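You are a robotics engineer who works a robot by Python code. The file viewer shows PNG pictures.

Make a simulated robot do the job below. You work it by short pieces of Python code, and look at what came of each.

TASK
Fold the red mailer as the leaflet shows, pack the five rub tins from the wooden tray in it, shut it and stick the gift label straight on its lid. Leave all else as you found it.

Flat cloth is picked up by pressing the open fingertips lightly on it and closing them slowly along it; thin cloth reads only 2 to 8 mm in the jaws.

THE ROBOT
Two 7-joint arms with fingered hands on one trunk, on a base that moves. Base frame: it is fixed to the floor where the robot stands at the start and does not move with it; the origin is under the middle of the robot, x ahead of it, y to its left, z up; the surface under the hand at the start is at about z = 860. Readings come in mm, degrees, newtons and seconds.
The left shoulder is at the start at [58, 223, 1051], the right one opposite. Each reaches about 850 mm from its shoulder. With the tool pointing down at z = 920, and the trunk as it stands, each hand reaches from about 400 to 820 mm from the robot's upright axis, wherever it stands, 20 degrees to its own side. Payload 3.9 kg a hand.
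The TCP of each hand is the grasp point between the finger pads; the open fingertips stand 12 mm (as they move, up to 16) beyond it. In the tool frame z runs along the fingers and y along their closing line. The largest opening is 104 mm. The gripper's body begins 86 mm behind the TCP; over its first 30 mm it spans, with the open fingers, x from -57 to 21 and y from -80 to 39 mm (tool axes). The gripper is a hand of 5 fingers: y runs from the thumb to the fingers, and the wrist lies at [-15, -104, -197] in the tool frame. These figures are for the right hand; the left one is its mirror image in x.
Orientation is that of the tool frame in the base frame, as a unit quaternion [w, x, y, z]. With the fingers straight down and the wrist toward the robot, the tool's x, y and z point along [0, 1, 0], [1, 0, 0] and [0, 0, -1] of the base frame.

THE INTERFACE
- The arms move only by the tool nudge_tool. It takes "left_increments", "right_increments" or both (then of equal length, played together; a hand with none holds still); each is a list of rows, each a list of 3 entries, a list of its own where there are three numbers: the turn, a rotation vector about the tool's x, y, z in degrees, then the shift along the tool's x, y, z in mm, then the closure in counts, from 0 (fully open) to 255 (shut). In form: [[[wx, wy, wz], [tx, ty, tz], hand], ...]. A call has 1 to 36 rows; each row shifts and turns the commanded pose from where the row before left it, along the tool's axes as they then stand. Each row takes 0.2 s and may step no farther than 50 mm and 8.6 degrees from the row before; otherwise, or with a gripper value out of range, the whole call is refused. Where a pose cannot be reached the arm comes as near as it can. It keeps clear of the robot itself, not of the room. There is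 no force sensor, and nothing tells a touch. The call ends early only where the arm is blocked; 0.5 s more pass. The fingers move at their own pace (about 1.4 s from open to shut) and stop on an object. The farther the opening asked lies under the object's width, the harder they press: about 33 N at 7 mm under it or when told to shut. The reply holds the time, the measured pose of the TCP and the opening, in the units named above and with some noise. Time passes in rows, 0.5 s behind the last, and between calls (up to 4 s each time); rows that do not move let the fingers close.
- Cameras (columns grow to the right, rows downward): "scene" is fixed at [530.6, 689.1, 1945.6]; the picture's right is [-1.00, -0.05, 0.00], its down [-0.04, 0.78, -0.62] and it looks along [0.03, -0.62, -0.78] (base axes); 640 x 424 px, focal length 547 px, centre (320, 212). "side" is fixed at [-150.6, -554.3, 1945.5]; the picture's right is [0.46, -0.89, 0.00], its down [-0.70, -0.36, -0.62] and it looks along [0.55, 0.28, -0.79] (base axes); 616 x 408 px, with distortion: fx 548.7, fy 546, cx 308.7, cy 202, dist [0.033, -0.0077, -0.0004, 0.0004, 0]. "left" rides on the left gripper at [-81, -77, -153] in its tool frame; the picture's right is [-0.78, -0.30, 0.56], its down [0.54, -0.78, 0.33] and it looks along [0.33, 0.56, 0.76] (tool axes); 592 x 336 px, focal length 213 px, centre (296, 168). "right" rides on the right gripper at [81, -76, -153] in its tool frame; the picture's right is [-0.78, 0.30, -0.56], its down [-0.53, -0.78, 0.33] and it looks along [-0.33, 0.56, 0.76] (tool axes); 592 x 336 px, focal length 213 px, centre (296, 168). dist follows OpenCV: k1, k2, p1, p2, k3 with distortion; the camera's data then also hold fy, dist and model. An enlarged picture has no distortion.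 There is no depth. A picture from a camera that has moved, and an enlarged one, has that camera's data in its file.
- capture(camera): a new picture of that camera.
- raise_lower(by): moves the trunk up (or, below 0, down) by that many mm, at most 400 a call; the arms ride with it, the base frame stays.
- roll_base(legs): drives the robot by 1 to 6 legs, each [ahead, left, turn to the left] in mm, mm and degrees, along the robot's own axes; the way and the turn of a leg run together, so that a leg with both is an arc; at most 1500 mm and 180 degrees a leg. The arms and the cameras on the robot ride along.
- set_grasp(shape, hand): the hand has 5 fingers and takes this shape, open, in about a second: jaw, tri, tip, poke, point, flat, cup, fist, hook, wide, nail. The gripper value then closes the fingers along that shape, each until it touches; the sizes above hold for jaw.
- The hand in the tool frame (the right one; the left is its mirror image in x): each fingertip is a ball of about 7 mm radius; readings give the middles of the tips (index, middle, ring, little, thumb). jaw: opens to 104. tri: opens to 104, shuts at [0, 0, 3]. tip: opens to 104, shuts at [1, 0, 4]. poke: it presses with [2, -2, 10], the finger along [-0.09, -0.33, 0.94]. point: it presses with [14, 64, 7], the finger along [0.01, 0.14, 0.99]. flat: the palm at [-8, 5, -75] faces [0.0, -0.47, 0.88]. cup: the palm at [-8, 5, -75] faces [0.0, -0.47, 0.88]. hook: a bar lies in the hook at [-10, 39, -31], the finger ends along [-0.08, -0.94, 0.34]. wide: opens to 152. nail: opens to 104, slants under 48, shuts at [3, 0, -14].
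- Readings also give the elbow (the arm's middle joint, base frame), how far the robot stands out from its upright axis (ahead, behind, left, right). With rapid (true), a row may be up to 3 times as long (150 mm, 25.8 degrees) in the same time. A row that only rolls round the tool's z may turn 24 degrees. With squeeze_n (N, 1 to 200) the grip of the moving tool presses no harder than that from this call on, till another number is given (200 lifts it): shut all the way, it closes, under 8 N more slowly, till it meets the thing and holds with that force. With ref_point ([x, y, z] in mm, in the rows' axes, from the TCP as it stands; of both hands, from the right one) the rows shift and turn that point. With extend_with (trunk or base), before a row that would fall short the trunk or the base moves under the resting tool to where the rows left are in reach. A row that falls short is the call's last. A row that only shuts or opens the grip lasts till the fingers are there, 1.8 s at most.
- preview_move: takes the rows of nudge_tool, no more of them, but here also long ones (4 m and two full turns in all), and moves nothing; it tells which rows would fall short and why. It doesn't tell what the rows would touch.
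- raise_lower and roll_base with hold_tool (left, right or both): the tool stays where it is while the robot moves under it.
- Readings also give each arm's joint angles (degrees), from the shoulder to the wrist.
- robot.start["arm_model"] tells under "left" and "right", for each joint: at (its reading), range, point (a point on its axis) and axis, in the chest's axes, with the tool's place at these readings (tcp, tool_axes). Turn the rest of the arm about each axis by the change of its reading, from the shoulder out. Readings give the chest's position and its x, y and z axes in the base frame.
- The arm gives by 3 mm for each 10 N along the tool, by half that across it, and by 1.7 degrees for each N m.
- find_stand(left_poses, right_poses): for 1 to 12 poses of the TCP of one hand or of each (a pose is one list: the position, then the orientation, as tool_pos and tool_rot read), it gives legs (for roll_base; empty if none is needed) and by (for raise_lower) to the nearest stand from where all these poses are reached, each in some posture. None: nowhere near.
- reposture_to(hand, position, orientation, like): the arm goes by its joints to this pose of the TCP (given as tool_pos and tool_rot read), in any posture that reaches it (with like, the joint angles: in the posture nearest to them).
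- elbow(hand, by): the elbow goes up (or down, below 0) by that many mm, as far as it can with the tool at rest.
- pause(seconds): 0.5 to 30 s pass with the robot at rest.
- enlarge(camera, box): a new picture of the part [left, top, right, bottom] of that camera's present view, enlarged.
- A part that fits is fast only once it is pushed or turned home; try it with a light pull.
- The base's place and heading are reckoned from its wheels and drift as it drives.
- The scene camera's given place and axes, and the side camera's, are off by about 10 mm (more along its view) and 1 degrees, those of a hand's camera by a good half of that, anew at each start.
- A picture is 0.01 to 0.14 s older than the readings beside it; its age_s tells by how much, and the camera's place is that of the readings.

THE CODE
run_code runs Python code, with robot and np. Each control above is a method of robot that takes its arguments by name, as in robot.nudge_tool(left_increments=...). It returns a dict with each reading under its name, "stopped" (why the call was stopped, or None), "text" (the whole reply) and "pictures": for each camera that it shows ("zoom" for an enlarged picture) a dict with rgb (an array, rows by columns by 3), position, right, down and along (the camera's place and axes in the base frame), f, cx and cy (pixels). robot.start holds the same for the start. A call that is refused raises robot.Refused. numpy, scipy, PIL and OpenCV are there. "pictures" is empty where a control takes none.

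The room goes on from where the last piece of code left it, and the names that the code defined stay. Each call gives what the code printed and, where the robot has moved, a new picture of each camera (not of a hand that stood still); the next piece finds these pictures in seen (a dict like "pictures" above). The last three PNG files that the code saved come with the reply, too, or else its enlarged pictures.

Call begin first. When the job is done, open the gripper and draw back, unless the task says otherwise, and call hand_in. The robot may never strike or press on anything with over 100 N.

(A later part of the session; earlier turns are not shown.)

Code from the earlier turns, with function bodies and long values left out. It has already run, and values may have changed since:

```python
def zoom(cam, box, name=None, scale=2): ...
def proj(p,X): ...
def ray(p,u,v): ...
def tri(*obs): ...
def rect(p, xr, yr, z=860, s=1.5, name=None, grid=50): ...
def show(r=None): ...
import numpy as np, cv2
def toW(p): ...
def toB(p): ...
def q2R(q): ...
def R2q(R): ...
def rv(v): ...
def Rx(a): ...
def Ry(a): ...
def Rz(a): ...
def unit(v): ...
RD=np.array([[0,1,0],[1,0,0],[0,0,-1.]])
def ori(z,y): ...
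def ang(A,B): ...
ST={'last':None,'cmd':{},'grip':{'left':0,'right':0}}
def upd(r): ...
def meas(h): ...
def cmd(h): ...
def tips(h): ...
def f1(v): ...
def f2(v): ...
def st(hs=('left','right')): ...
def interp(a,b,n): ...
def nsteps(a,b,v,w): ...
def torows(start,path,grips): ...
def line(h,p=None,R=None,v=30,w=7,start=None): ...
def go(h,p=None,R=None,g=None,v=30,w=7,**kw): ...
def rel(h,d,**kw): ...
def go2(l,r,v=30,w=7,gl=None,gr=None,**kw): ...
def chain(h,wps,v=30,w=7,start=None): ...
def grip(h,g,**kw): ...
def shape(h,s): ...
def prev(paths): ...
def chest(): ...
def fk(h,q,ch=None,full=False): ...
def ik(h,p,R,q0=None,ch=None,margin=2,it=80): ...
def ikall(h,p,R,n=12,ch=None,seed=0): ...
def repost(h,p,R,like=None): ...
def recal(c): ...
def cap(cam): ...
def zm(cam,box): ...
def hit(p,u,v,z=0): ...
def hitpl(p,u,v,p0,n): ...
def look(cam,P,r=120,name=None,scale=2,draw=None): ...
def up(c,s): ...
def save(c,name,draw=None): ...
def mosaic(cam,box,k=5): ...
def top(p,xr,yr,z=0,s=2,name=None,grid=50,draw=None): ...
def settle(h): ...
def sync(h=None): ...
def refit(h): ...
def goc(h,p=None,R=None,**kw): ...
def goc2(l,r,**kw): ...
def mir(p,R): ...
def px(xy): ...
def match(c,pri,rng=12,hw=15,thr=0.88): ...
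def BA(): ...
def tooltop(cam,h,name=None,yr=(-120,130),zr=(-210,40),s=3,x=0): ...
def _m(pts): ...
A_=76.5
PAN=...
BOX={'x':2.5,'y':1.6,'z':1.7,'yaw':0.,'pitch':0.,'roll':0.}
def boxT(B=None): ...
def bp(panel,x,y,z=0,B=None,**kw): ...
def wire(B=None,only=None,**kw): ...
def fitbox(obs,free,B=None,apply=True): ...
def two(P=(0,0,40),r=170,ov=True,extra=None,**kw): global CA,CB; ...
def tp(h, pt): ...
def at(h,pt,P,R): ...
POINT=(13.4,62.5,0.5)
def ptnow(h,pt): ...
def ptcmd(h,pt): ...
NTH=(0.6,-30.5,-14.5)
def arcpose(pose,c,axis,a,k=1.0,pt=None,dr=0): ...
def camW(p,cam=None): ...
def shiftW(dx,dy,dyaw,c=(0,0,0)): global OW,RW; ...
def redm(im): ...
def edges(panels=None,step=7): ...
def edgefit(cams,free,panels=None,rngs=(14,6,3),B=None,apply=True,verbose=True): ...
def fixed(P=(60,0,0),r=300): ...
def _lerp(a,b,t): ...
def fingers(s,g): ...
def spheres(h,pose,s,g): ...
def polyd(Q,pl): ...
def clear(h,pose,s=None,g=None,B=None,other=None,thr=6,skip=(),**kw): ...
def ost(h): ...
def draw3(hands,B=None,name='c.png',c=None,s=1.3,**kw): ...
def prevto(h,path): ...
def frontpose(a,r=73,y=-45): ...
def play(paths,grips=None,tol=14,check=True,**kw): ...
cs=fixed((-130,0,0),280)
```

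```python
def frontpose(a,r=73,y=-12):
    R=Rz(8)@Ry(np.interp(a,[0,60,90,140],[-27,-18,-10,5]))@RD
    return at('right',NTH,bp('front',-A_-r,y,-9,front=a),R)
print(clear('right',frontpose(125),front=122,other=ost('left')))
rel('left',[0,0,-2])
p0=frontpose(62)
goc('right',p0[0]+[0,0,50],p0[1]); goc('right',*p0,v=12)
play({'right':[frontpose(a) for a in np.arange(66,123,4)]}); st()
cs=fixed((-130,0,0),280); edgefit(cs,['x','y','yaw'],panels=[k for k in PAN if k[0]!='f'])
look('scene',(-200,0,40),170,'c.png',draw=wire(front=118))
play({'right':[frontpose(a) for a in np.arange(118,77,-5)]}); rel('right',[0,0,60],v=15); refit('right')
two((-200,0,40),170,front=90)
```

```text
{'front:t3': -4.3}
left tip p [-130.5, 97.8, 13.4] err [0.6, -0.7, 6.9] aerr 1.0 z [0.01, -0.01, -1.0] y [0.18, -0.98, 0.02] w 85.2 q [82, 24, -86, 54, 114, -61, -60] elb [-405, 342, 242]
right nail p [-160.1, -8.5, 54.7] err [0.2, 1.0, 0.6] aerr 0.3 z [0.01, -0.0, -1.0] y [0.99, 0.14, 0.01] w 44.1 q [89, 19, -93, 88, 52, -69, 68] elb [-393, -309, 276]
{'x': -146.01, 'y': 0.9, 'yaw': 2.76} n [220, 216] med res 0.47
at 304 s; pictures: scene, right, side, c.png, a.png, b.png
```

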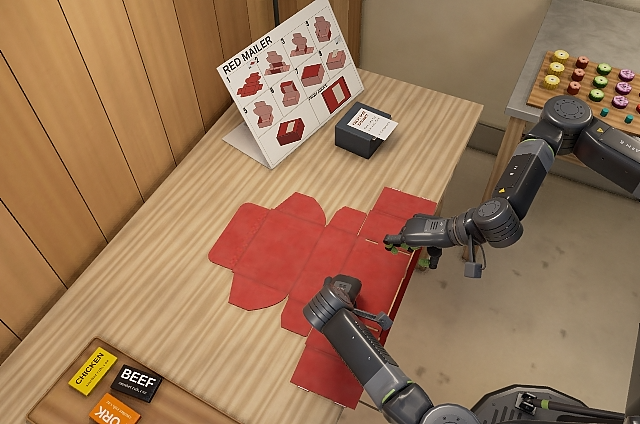

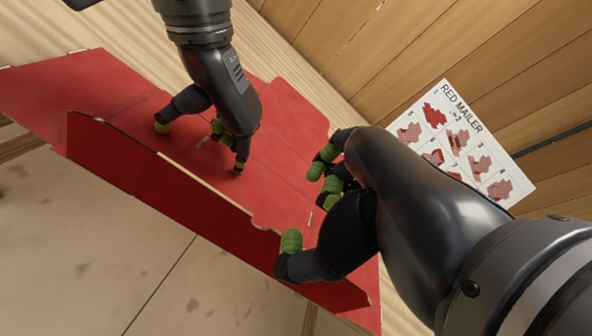

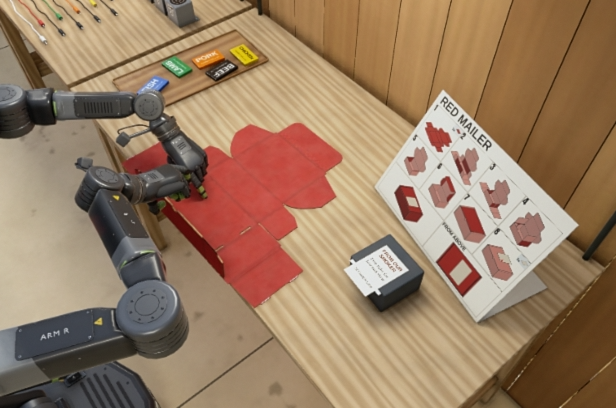

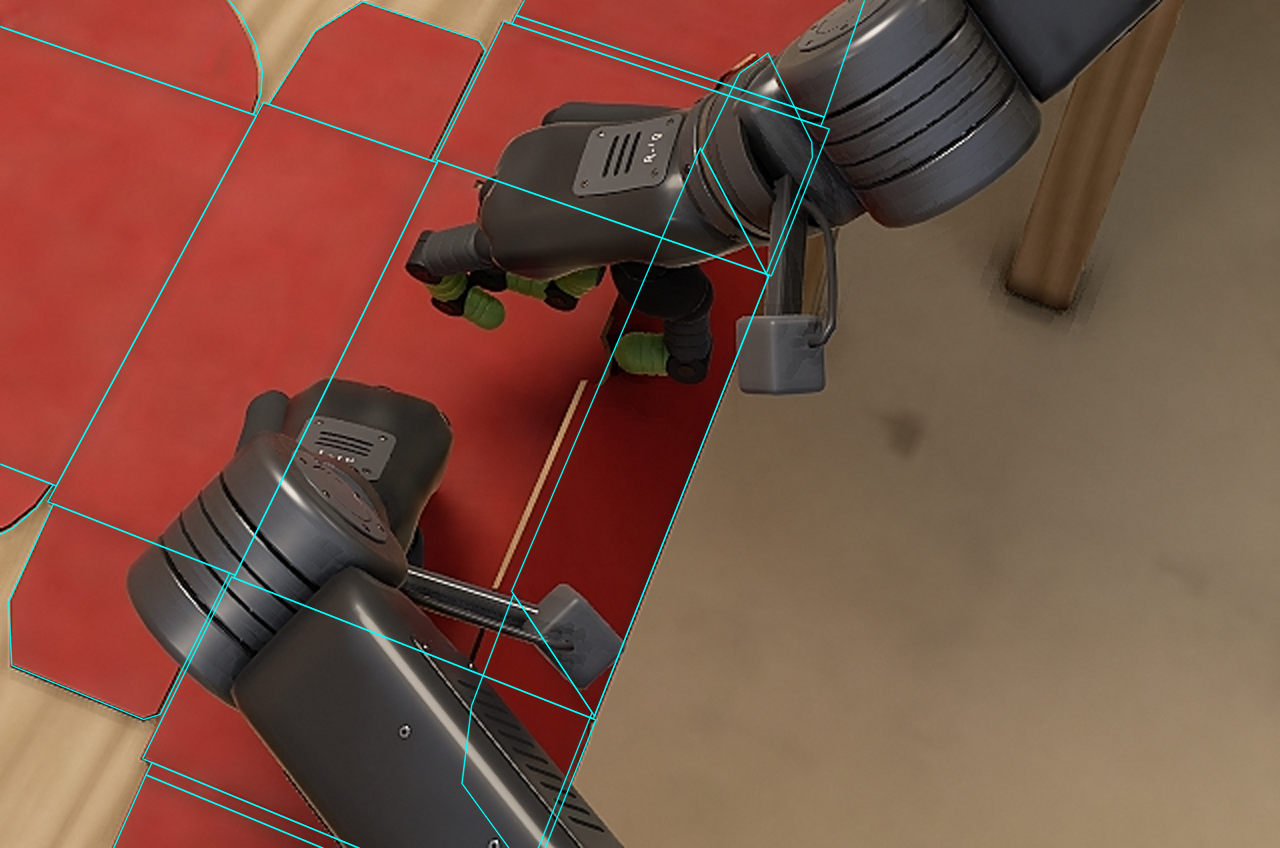

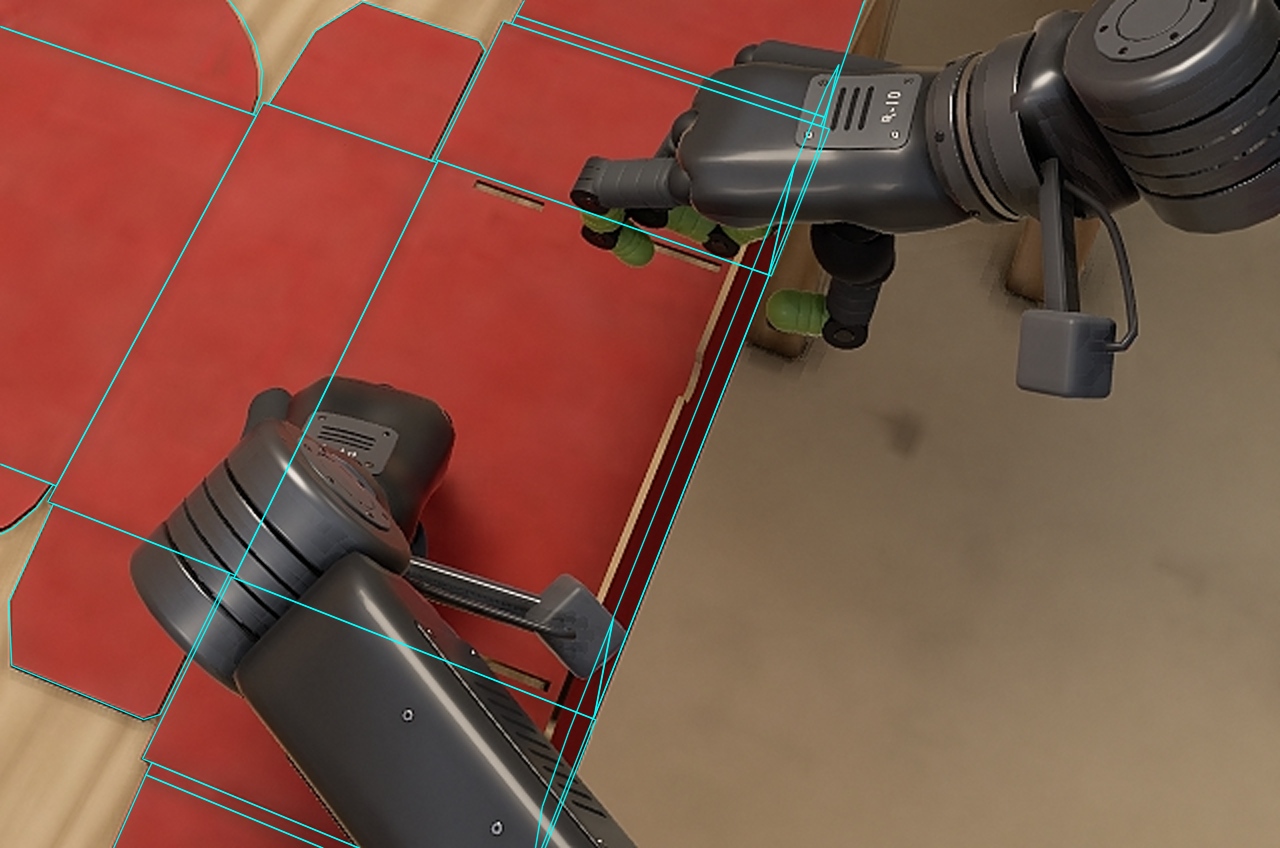

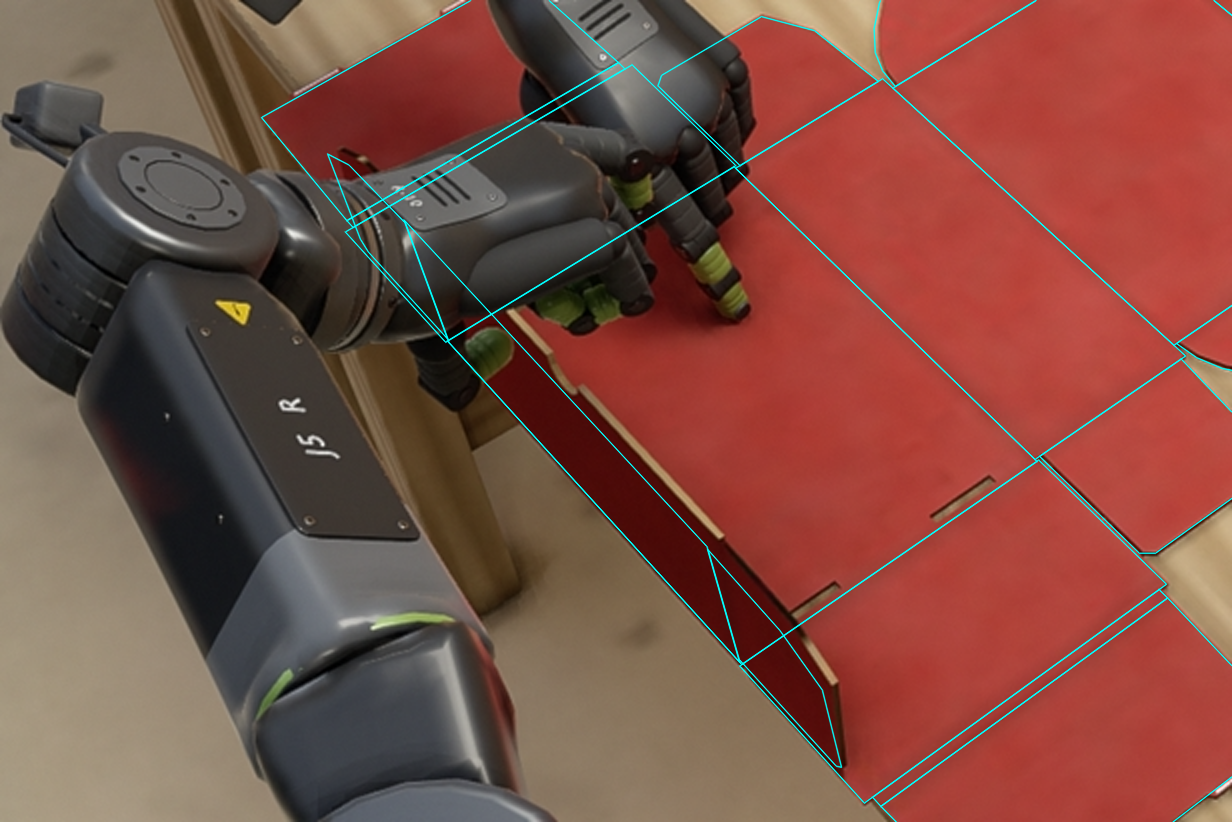

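```python
rel('left',[0,0,25],v=8); goc('left',(-120,200,150),Rz(-50)@RD)
goc('right',(-260,-140,160),Rz(22)@RD)
cs=fixed((-130,0,0),280); BOX['front']=95; edgefit(cs,['x','y','yaw'],panels=[k for k in PAN if k[0]!='f'])
edgefit([up(cap('left'),2),up(cap('right'),2)],['front'],panels=['front','feL','feR'],verbose=2)
ch0=chest(); print(f1(ch0[0]))
def chd(dx=0,dy=0,dz=0):
    # chest after a base shift and trunk move (approx.)
    return (ch0[0]+[dx-0.32*dz,dy,dz], Ry(-0.066*dz)@ch0[1])
JI=(6,32,3.5)
def backjaw(a,lid=0,du=0,r=185,y=130,yawn=25,lead=0,off=9):
    B=dict(BOX,back=a,lid=lid,duL=du); R,t=boxT(B)['lid']
    z=R@Rz(yawn)@np.array([0,-1,0.]); n=R@np.array([0,0,-1.])
    Rr=ori(z,n); Rr=Rr@Rx(-8)@Rz(lead)
    return at('left',JI,bp('duL',A_+r,y,-off,B=B),Rr),B
for a,l,yn in [(8,0,30),(30,15,25),(60,15,10),(90,15,0),(118,15,0)]:
    ps,B=backjaw(a,l,5,yawn=yn)
    print(a,f1(ps[0]),f2(ps[1][:,2]),clear('left',ps,'jaw',128,B=B))
    for m,q,e in ikall('left',*ps,n=10,ch=chd(150))[:2]: print('    ',round(m),[int(x) for x in q],f1(e))
```

```text
{'x': -145.94, 'y': 1.12, 'yaw': 2.73} n [223, 241] med res 0.47 
{'front': 93.67} n [86, 71] med res 0.87 {'feL': 21, 'feR': 16, 'front': 120}
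[-746.2, 2.1, 301.6]
8 [99.2, 139.8, 52.1] [0.55, -0.83, -0.07] {'duL:i1': -7.2, 'duL:i2': -6.7, 'duL:i3': -3.4, 'duL:l1': -6.8, 'duL:l2': -4.6, 'duL:l3': -2.8, 'duL:m1': 3.4, 'duL:m2': 5.8, 'duL:m3': -0.7, 'duL:r1': -0.3, 'duL:r2': 3.8, 'duL:r3': -1.2, 'table:m1': -1.8, 'table:m2': -1.3, 'table:m3': 4.6, 'table:r1': 0.2, 'table:r2': 0.7, 'table:r3': 3.8}
     58 [78, 37, -88, 66, -68, 34, -48] [-295.3, 411.5, 230.9]
     42 [48, 18, -19, 66, -119, 68, -51] [-319.9, 325.5, 96.2]
30 [46.8, 137.7, 129.6] [0.44, -0.88, 0.2] {'duL:i1': -7.1, 'duL:i2': -6.5, 'duL:i3': -3.4, 'duL:l1': -5.0, 'duL:l2': -4.1, 'duL:l3': -2.4, 'duL:m1': 3.9, 'duL:m2': 5.9, 'duL:m3': -0.6, 'duL:r1': 0.8, 'duL:r2': 4.0, 'duL:r3': -1.0}
     50 [65, 50, -76, 91, -113, 9, -35] [-356.9, 467.3, 201.4]
     43 [80, 51, -97, 91, -10, -3, -129] [-341.8, 469.0, 249.5]
60 [-33.7, 135.3, 173.1] [0.23, -0.97, 0.13] {'duL:i1': -6.8, 'duL:i2': -6.3, 'duL:i3': -3.3, 'duL:l1': -0.5, 'duL:l2': -2.1, 'duL:l3': -1.3, 'duL:m3': -0.2, 'duL:r1': 3.7, 'duL:r2': 4.9, 'duL:r3': -0.2}
     37 [38, 53, -44, 106, -104, 10, -86] [-425.2, 481.0, 139.4]
     37 [55, 59, -68, 106, -47, -3, -134] [-408.7, 500.6, 196.1]
90 [-124.9, 132.0, 170.8] [0.18, -0.98, 0.04] {'duL:i1': -6.7, 'duL:i2': -6.2, 'duL:i3': -3.2, 'duL:l1': 3.0, 'duL:l2': -0.9, 'duL:l3': -0.5, 'duL:m3': 0.0, 'duL:r1': 5.1, 'duL:r2': 5.4, 'duL:r3': 0.3}
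     26 [12, 51, -25, 118, -6, 6, 138] [-503.7, 479.4, 96.8]
     26 [74, 67, -104, 118, -90, -36, -120] [-424.9, 523.2, 250.6]
118 [-198.5, 128.5, 127.9] [0.15, -0.98, 0.09] {'duL:i1': -6.7, 'duL:i2': -6.2, 'duL:i3': -3.2, 'duL:l1': 3.0, 'duL:l2': -0.9, 'duL:l3': -0.5, 'duL:m3': 0.0, 'duL:r1': 5.1, 'duL:r2': 5.4, 'duL:r3': 0.3}
     32 [-5, 32, -10, 111, -17, 38, 113] [-580.7, 398.7, 20.7]
     32 [61, 63, -107, 111, 65, 64, 46] [-421.7, 511.4, 208.1]
at 320 s; pictures: scene, right, left, side, 472_zoom.png, 474_zoom.png
```

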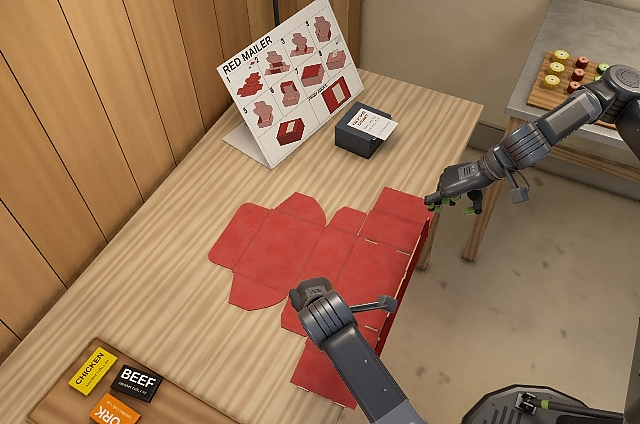

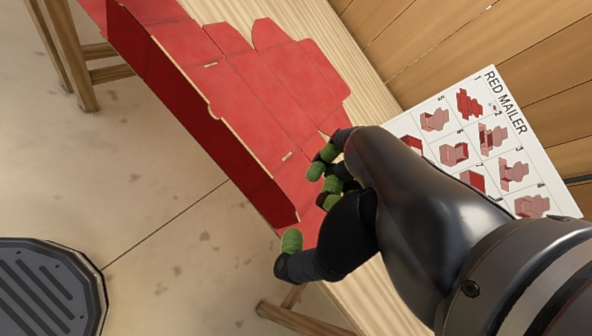

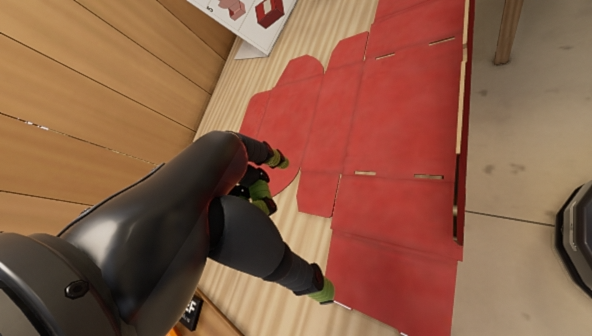

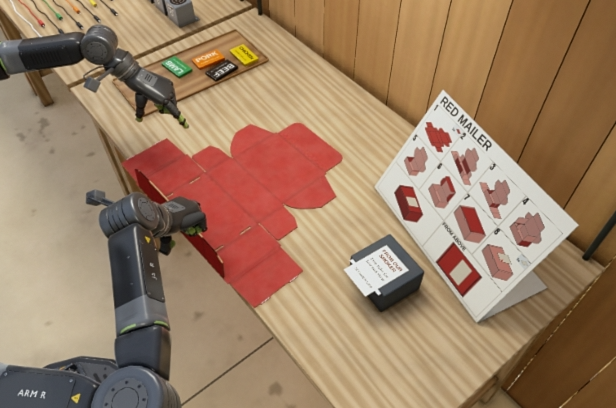

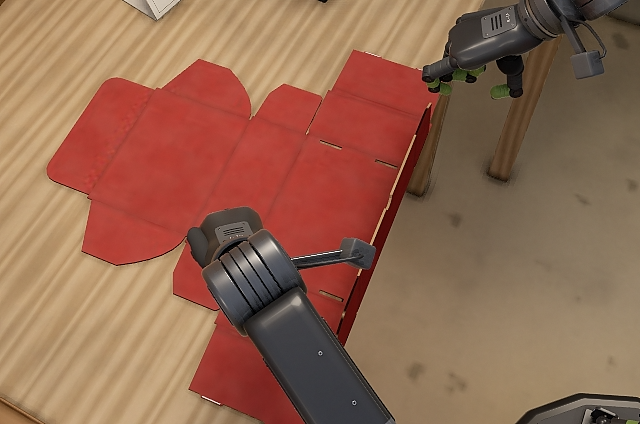

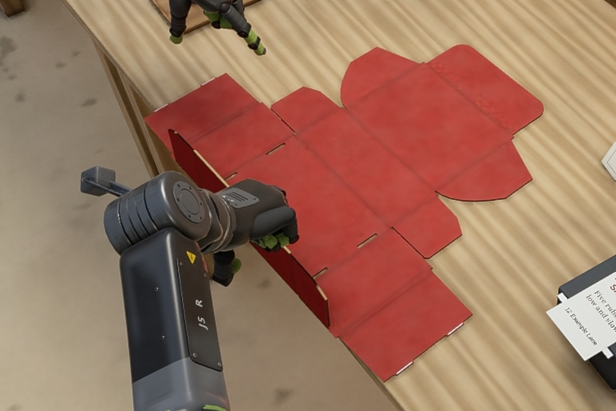

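```python
FM=(-10.4,101.2,-14.1); FD=unit([0,0.72,0.7]); FB=np.array([0,FD[2],-FD[1]])  # finger direction, back-of-hand normal
FT=np.stack([np.cross(FB,FD),FB,FD],1)
def flatR(d,back): return ori(d,back)@FT.T
def backflat(a,lid=0,du=0,r=182,y=138,yawn=25,pc=18,lag=0,off=9,B=None):
    B=dict(B or BOX,back=a,lid=lid,duL=du); R,t=boxT(B)['lid']
    d=R@Rz(yawn)@np.array([0,-np.cos(np.radians(pc)),-np.sin(np.radians(pc))]); n=R@Ry(lag)@np.array([0,0,1.])
    return at('left',FM,bp('duL',A_+r,y,-off,B=B),flatR(d,n)),B
def bpar(a):
    I=lambda v:np.interp(a,[0,15,40,70,95,125],v)
    return dict(lid=I([0,12,15,15,15,15]),du=I([0,10,10,10,10,10]),yawn=I([28,25,12,0,-8,-15]),pc=I([20,16,5,-2,-5,-5]),lag=I([0,10,20,30,40,55]),off=I([22,12,9,9,9,9]))
HR=at('right',POINT,bp('base',38,55,7),Rz(5)@Ry(-9)@RD)
q=None
for a in [5,15,30,45,60,75,90,105,118]:
    ps,B=backflat(a,**bpar(a)); q,e=ik('left',*ps,q0=q,ch=chd(150))
    print(a,f1(ps[0]),clear('left',ps,'flat',0,B=B,other=(HR,'point',0)),clear('right',HR,'point',0,B=B,skip=('base:i3','table')),[int(x) for x in q],round(e,1),[int(x) for x in fk('left',q,chd(150),True)[2][[3,5]].ravel()])
print(ikall('right',*HR,ch=chd(150))[:1])
draw3([('left',backflat(5,**bpar(5))[0],'flat',0),('left',ps,'flat',0),('right',HR,'point',0)],B=B,s=0.8,c=(-100,100,100))
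```

```text
5 [61.1, 219.3, -55.1] {'duL:i1': -7.2, 'duL:i2': -7.0, 'duL:i3': -1.6, 'duL:m1': -5.6, 'duL:m2': -5.1, 'duL:m3': 3.7, 'duL:r2': 4.7, 'table:i3': 3.4, 'table:l3': 2.8, 'table:m2': 5.5, 'table:m3': 0.5, 'table:palm': 5.8, 'table:r2': 4.2, 'table:r3': -1.2, 'table:t1': -7.7, 'table:t2': -3.2, 'table:t3': -1.1, 'table:wr': -0.5} {'front:palm': 0.6, 'front:t1': -5.9} [58, 34, -60, 45, 135, -48, -94] 0.0 [-322, 398, 148, -31, 383, 65]
15 [68.3, 215.4, -13.8] {'duL:i1': -5.0, 'duL:i2': -8.8, 'duL:i3': -7.4, 'duL:m1': -4.6, 'duL:m2': -4.3, 'duL:m3': -0.4} {'front:palm': 0.6, 'front:t1': -5.9} [53, 36, -51, 50, 141, -47, -108] 0.0 [-339, 408, 134, -44, 389, 69]
30 [73.7, 212.6, 26.7] {'duL:i1': -1.8, 'duL:i2': -8.3, 'duL:i3': -7.6, 'duL:m1': -0.0, 'duL:m2': -1.2, 'duL:m3': -0.1, 'table:cam': 4.9} {'front:palm': 0.6, 'front:t1': -5.9} [56, 31, -45, 38, 144, -65, -125] 0.0 [-317, 384, 141, -22, 408, 76]
45 [64.6, 210.0, 67.7] {'duL:i1': 3.3, 'duL:i2': -8.2, 'duL:i3': -8.0, 'duL:m1': 3.5, 'duL:m2': -0.4, 'duL:m3': 0.1} {'front:palm': 0.6, 'front:t1': -5.9} [61, 30, -44, 33, 143, -78, -135] 0.2 [-302, 379, 160, -7, 418, 105]
60 [42.9, 209.2, 103.0] {'duL:i2': -7.8, 'duL:i3': -8.0, 'duL:m2': 0.7, 'duL:m3': 0.1} {'front:palm': 0.6, 'front:t1': -5.9} [61, 35, -44, 44, 142, -79, -139] 0.1 [-315, 403, 166, -13, 421, 145]
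75 [11.0, 209.1, 131.0] {'duL:i2': -7.6, 'duL:i3': -8.0, 'duL:m2': 1.6, 'duL:m3': 0.1} {'front:palm': 0.6, 'front:t1': -5.9} [58, 42, -43, 60, 140, -76, -141] 0.0 [-341, 437, 170, -39, 419, 185]
90 [-28.8, 210.2, 148.1] {'duL:i2': -8.0, 'duL:i3': -7.4, 'duL:m2': 2.2, 'duL:m3': 0.1} {'front:palm': 0.6, 'front:t1': -5.9} [53, 51, -42, 78, 138, -69, -143] 0.3 [-380, 473, 175, -86, 415, 215]
105 [-73.3, 212.4, 151.8] {'duL:i2': -8.5, 'duL:i3': -7.7, 'duL:m2': 2.4, 'duL:m3': 0.0} {'front:palm': 0.6, 'front:t1': -5.9} [45, 61, -38, 95, 137, -59, -147] 0.0 [-432, 507, 184, -148, 410, 225]
118 [-111.7, 215.0, 144.0] {'duL:i2': -8.8, 'duL:i3': -6.4, 'duL:m2': 2.4, 'duL:m3': -0.0} {'front:palm': 0.6, 'front:t1': -5.9} [33, 69, -33, 107, 139, -47, -156] 0.2 [-481, 530, 201, -206, 404, 215]
[(22.941842901400506, array([  78.93043451,   14.47314036, -101.06644324,  116.59106458,
         26.1114209 ,  -92.0581571 ,  101.41222611]), array([-246.76859387, -282.36066584,  219.64790314]))]
at 320 s; pictures: c.png
```

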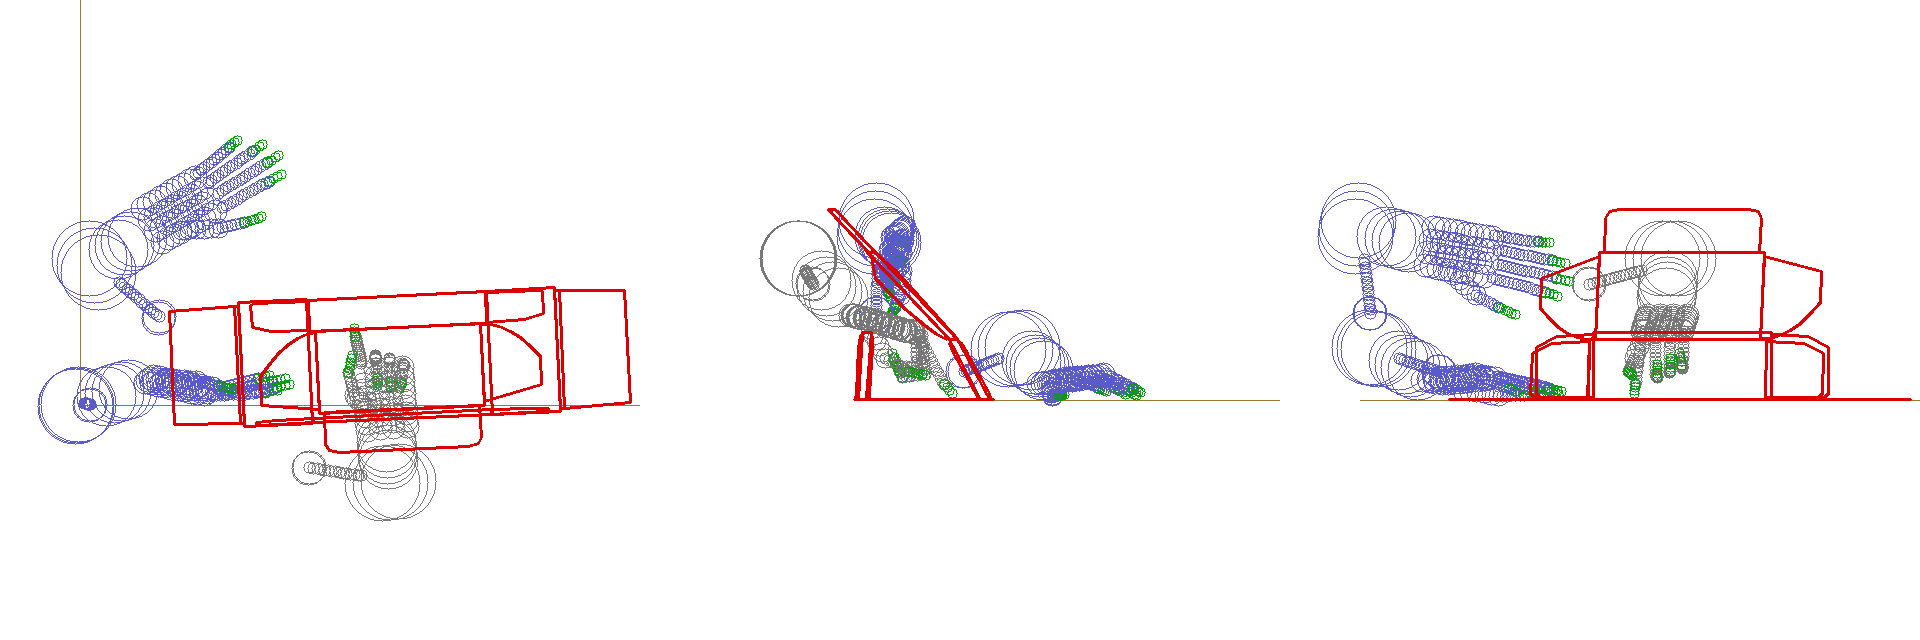

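```python
goc2((np.array([-230,260,150]),Rz(-25)@RD),(np.array([-300,-200,170]),Rz(22)@RD))
shape('right','jaw'); shape('left','flat')
r=upd(robot.roll_base(legs=[[160,0,0]])); sync(); print(r['robot x, y, heading'])
goc2((np.array([-130,240,150]),Rz(-25)@RD),(np.array([-170,-200,170]),Rz(15)@RD)); st()
def drift(panels=None,apply=True):
    cs=fixed((BOX['x'],BOX['y'],0),280); a=edgefit(cs,['x','y','yaw'],panels=panels); o=[]
    for h in['left','right']:
        b=edgefit([up(cap(h),2)],['x','y','yaw'],apply=False,panels=panels); o.append([a[k]-b[k] for k in('x','y','yaw')])
    print('drift',f2(o)); return np.mean(o,0)
d=drift([k for k in PAN if k[0]!='f'])
B=dict(BOX,back=119,lid=13,duL=10)
res=[]
for xh in[20,30,40]:
  for tilt in[-10,-5,0,5]:
    for yaw in[-15,0,15]:
        ps=at('right',POINT,bp('base',xh,55,7),Rz(yaw+2.7)@Ry(tilt)@RD); c=clear('right',ps,'point',0,B=B,thr=40,skip=('base:','table','outL','outR')); k=min(c,key=c.get); res.append((c[k],xh,tilt,yaw,k))
print(sorted(res,reverse=True)[:10])
```

```text
[69.1, 219.7, -24.1]
left flat p [-130.0, 240.6, 151.7] err [-0.0, 0.3, 0.4] aerr 0.1 z [-0.0, 0.0, -1.0] y [0.91, -0.42, -0.0] w 96.0 q [105, 70, -93, 122, 80, -62, 31] elb [-417, 525, 319]
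right jaw p [-171.5, -199.1, 167.9] err [-0.6, 0.4, -0.8] aerr 0.1 z [0.0, 0.0, -1.0] y [0.97, 0.26, 0.0] w 101.1 q [102, 66, -83, 134, 72, -76, 55] elb [-397, -514, 319]
{'x': -145.73, 'y': 1.07, 'yaw': 2.73} n [205, 213] med res 0.50 
{'x': -145.16, 'y': 0.98, 'yaw': 2.7} n [178] med res 0.35 
{'x': -145.06, 'y': 0.88, 'yaw': 2.77} n [198] med res 0.47 
drift [-0.57, 0.09, 0.03, -0.67, 0.19, -0.04]
[(5.9, 40, -5, -15, 'front:t1'), (4.3, 40, -5, 0, 'front:t1'), (-1.2, 30, -5, 15, 'front:t1'), (-1.4, 40, -10, 15, 'front:t1'), (-2.1, 20, 0, -15, 'front:t1'), (-2.7, 30, -5, -15, 'front:t1'), (-4.2, 40, -10, -15, 'front:palm'), (-4.5, 40, -5, 15, 'tuck:wr'), (-4.6, 20, 0, 0, 'front:t1'), (-5.0, 30, -5, 0, 'front:t1')]
at 333 s; pictures: scene, right, left, side, 490_zoom.png, 492_zoom.png
```

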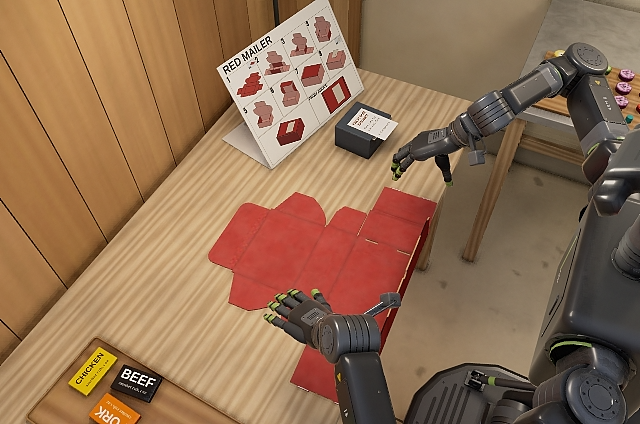

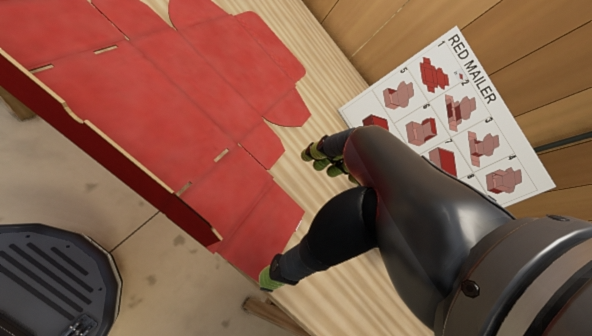

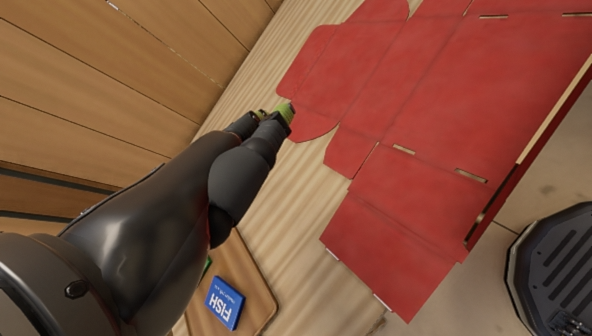

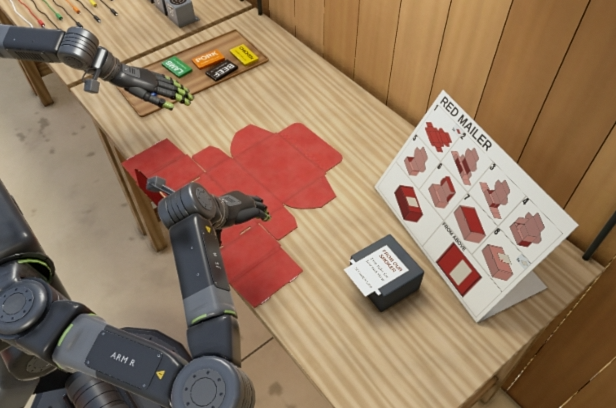

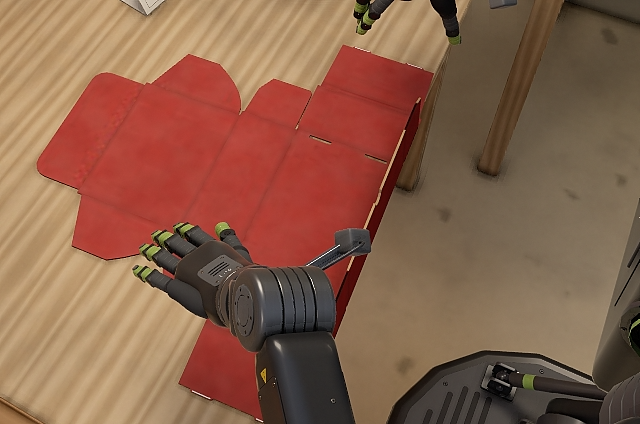

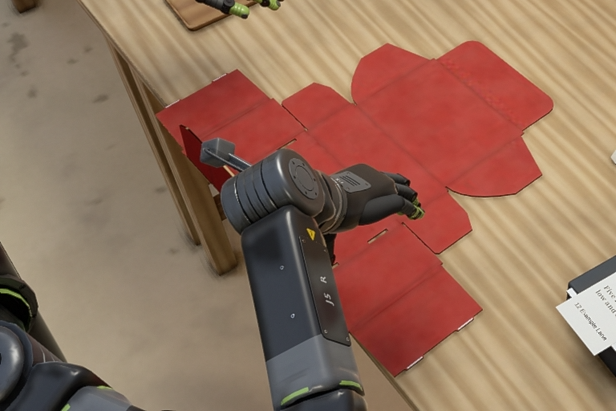

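```python
shiftW(-0.5,0.1,0)
Rp=Rz(BOX['yaw'])@RD
PG=(bp('front',-A_-66,-35,-0.8),Rp)
grip('right',130)
goc('right',PG[0]+[0,0,60],Rp); goc('right',*PG,v=12); st('right')
grip('right',255,squeeze_n=15); st('right'); print(ST['last']['right_fingertips'])
piv=bp('base',384,0,-1.7); ax=Rz(BOX['yaw'])@np.array([0,1,0.]); s0=cmd('right')
LIFT=[arcpose(s0,piv,ax,a,0.5) for a in np.arange(1,12.1,1)]
print(prevto('right',LIFT))
look('left',PG[0],70,'c.png',draw=wire());
```

```text
right jaw p [-215.3, -37.0, 66.4] err [1.1, 0.3, -0.8] aerr 0.2 z [-0.0, -0.0, -1.0] y [1.0, 0.05, -0.0] w 50.3 q [92, 27, -97, 134, 49, -96, 105] elb [-243, -349, 290]
right jaw p [-215.4, -37.0, 66.4] err [1.0, 0.2, -0.8] aerr 0.2 z [-0.0, -0.0, -1.0] y [1.0, 0.05, -0.0] w 0.0 q [92, 27, -97, 134, 49, -96, 105] elb [-243, -349, 290]
[[5.8, 3.8, 3.9], [-11.3, 5.5, 3.0], [-28.4, 3.6, 1.3], [-42.7, 4.0, -12.1], [0.2, -9.7, 3.2]]
every row is in reach
at 342 s; pictures: scene, right, side, c.png
```

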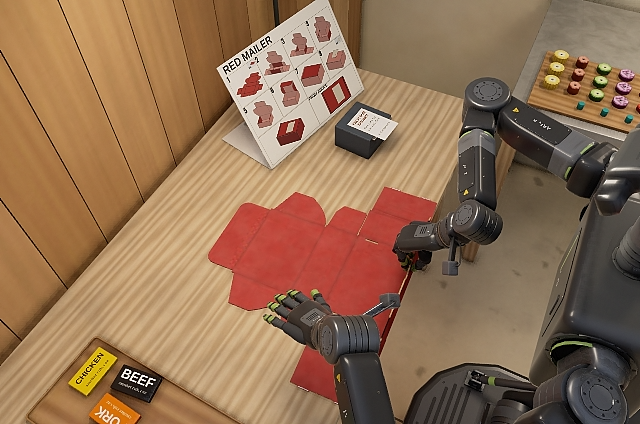

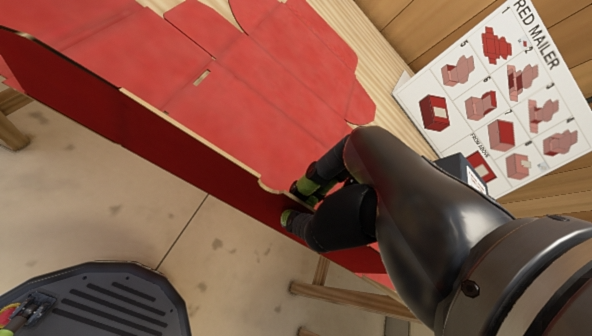

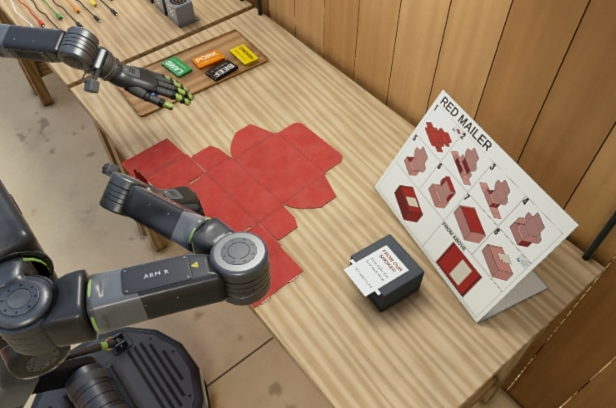

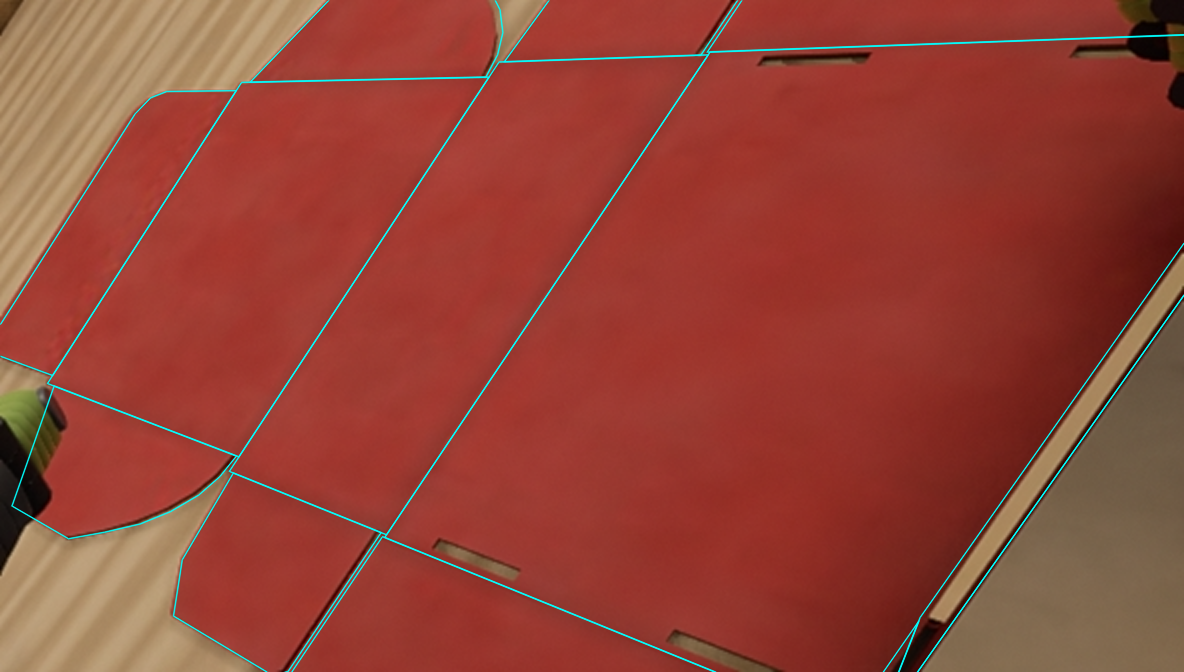

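```python
goc('left',(-60,330,170),Rz(-40)@Ry(-10)@RD)
play({'right':LIFT}); st()
B0=dict(BOX); 
c=piv+rv(ax*12)@(bp('base',0,0)-piv); BOX.update(x=c[0],y=c[1],z=c[2],pitch=12,front=90)
cs=fixed((-60,0,40),300)+[up(cap('left'),2)]
edgefit(cs,['x','y','z','yaw','pitch','roll','back','lid'],panels=[k for k in PAN if k[0]!='f'],rngs=(20,12,6,3),verbose=2)
two((-30,0,40),260)
print(f1(bp('duL',227,176)),f1(bp('duL',277,176)),f1(bp('tuck',384,0)))
```

```text
left flat p [-59.8, 328.8, 169.7] err [0.2, -0.8, -0.2] aerr 0.2 z [0.14, -0.11, -0.98] y [0.76, -0.63, 0.18] w 96.0 q [98, 74, -88, 98, 107, -52, -19] elb [-437, 532, 311]
right jaw p [-192.1, -36.5, 160.1] err [0.4, -0.4, -0.6] aerr 0.2 z [-0.1, -0.0, -0.99] y [0.99, 0.05, -0.1] w 0.0 q [101, 28, -84, 126, 70, -96, 93] elb [-250, -359, 343]
{'x': -129.04, 'y': -1.22, 'z': 79.4, 'yaw': 0.12, 'pitch': 13.08, 'roll': -0.04, 'back': -0.36, 'lid': 3.04} n [163, 146, 137] med res 0.38 {'back': 1, 'base': 7, 'beL': 32, 'beR': 26, 'duL': 54, 'duR': 67, 'inL': 90, 'inR': 47, 'lid': 8, 'outL': 4, 'outR': 3, 'spL': 0, 'spR': 0, 'tuck': 107}
[92.2, 175.2, 30.4] [141.4, 175.4, 21.4] [247.0, -0.4, 2.2]
at 348 s; pictures: scene, right, left, side, a.png, b.png
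```

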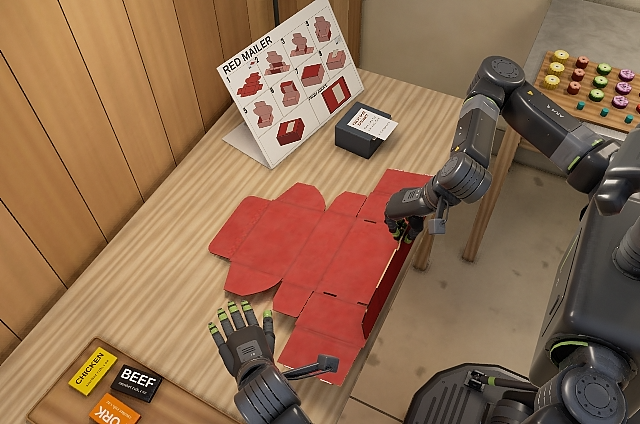

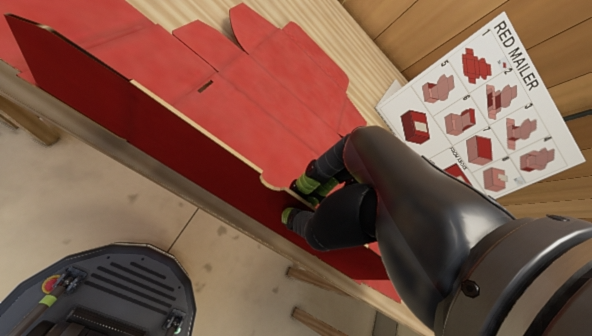

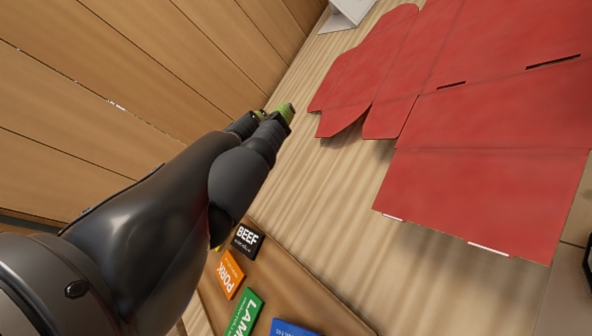

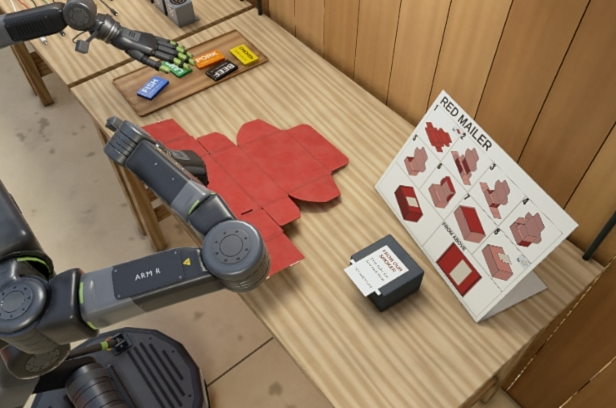

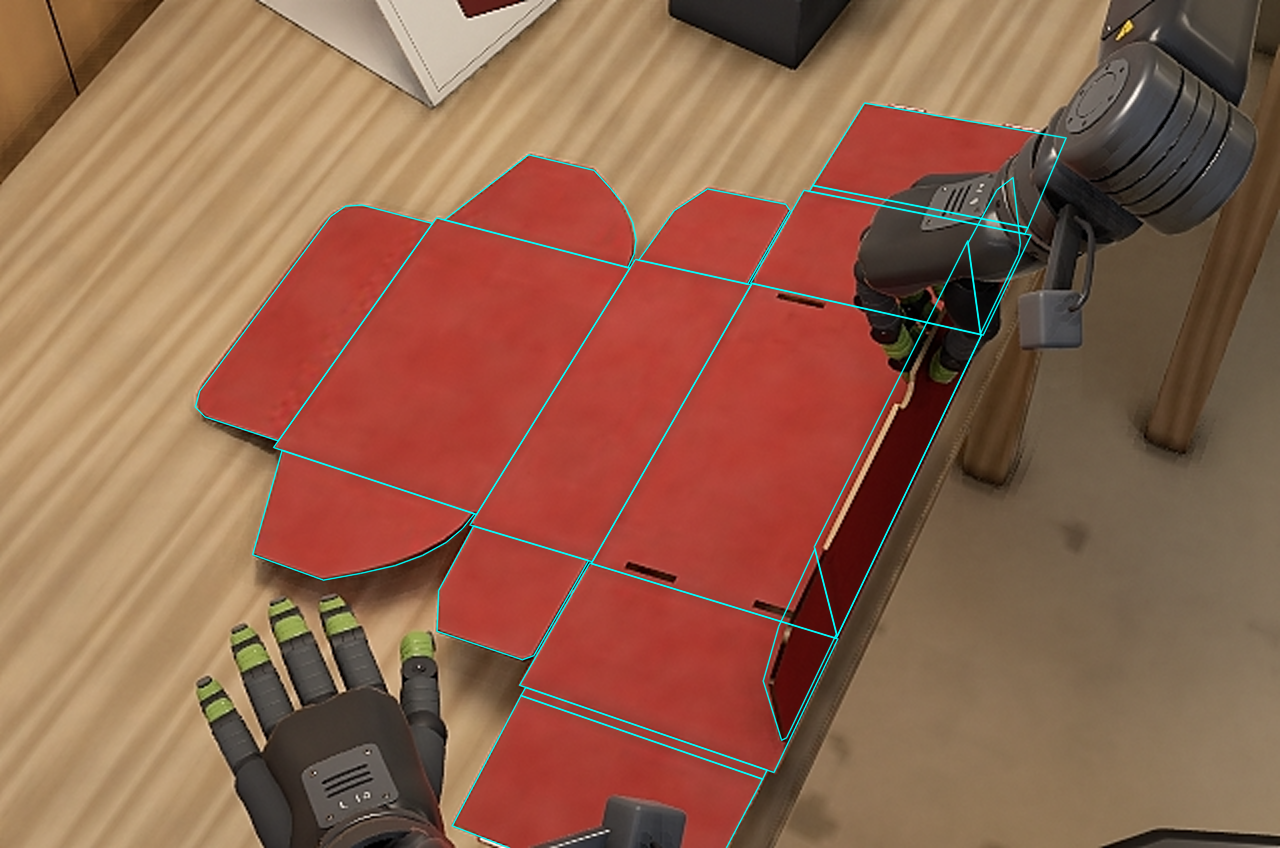

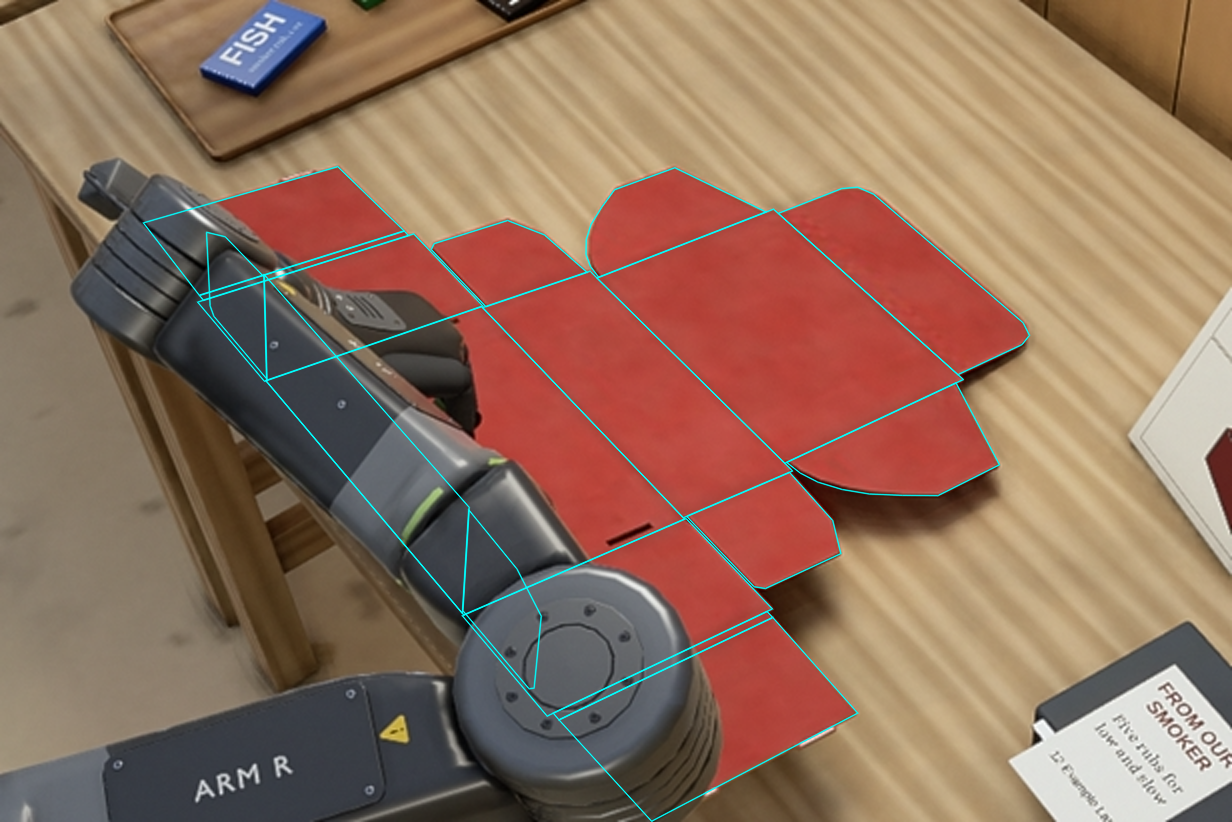

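```python
LIFT2=[arcpose(s0,piv,ax,a,0.5) for a in np.arange(13,17.1,1)]
play({'right':LIFT2})
c=piv+rv(ax*5)@(bp('base',0,0)-piv); BOX.update(x=c[0],y=c[1],z=c[2],pitch=18)
cs=fixed((-60,0,40),300)+[up(cap('left'),2)]
edgefit(cs,['x','y','z','yaw','pitch','roll','back','lid'],panels=[k for k in PAN if k[0]!='f'],rngs=(20,12,6,3))
print(f1(bp('duL',227,176)),f1(bp('duL',277,176)),f1(bp('tuck',384,0)))
FI=(12.1,94.5,-22.9)
def flatdir(yaw,pitch,roll=0):
    R=Rz(yaw)@Ry(pitch)@Rx(roll); return flatR(R[:,0],R[:,2])
for yaw in[-62,-70]:
  for P in [(98,146,13.5)]:
    Rf=flatdir(yaw,22); ps=at('left',FI,P,Rf); d=Rf@FD
    for back in[0,25,55]:
        q=(ps[0]-back*unit([d[0],d[1],0]),Rf); print(yaw,back,clear('left',q,'flat',0,thr=8),[(round(m),[int(x) for x in qq]) for m,qq,e in ikall('left',*q,n=1)])
```

```text
{'x': -118.05, 'y': -1.3, 'z': 109.41, 'yaw': -0.33, 'pitch': 17.54, 'roll': -0.47, 'back': -0.21, 'lid': 2.48} n [162, 140, 119] med res 0.65 
[99.6, 173.5, 41.9] [147.9, 173.2, 28.7] [250.5, -3.4, 1.9]
-62 0 {'duL:m1': 7.8, 'duL:m2': 7.1, 'inL:cam': 1.5, 'table:i3': 6.6, 'table:l3': 3.6, 'table:m2': 7.6, 'table:m3': 0.5, 'table:r2': 5.7, 'table:r3': -1.8} [(25, [67, 31, -74, 36, 138, -54, -88])]
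-62 25 {'table:i3': 6.6, 'table:l3': 3.6, 'table:m2': 7.6, 'table:m3': 0.5, 'table:r2': 5.7, 'table:r3': -1.8} [(24, [67, 35, -75, 39, 140, -54, -88])]
-62 55 {'table:i3': 6.6, 'table:l3': 3.6, 'table:m2': 7.6, 'table:m3': 0.5, 'table:r2': 5.7, 'table:r3': -1.8} [(22, [66, 39, -76, 42, 142, -55, -90])]
-70 0 {'duL:m1': 6.1, 'duL:m2': 5.5, 'table:i3': 6.6, 'table:l3': 3.6, 'table:m2': 7.6, 'table:m3': 0.5, 'table:r2': 5.7, 'table:r3': -1.8} []
-70 25 {'table:i3': 6.6, 'table:l3': 3.6, 'table:m2': 7.6, 'table:m3': 0.5, 'table:r2': 5.7, 'table:r3': -1.8} []
-70 55 {'table:i3': 6.6, 'table:l3': 3.6, 'table:m2': 7.6, 'table:m3': 0.5, 'table:r2': 5.7, 'table:r3': -1.8} []
at 349 s; pictures: scene, right, side, 531_zoom.png, 533_zoom.png
```

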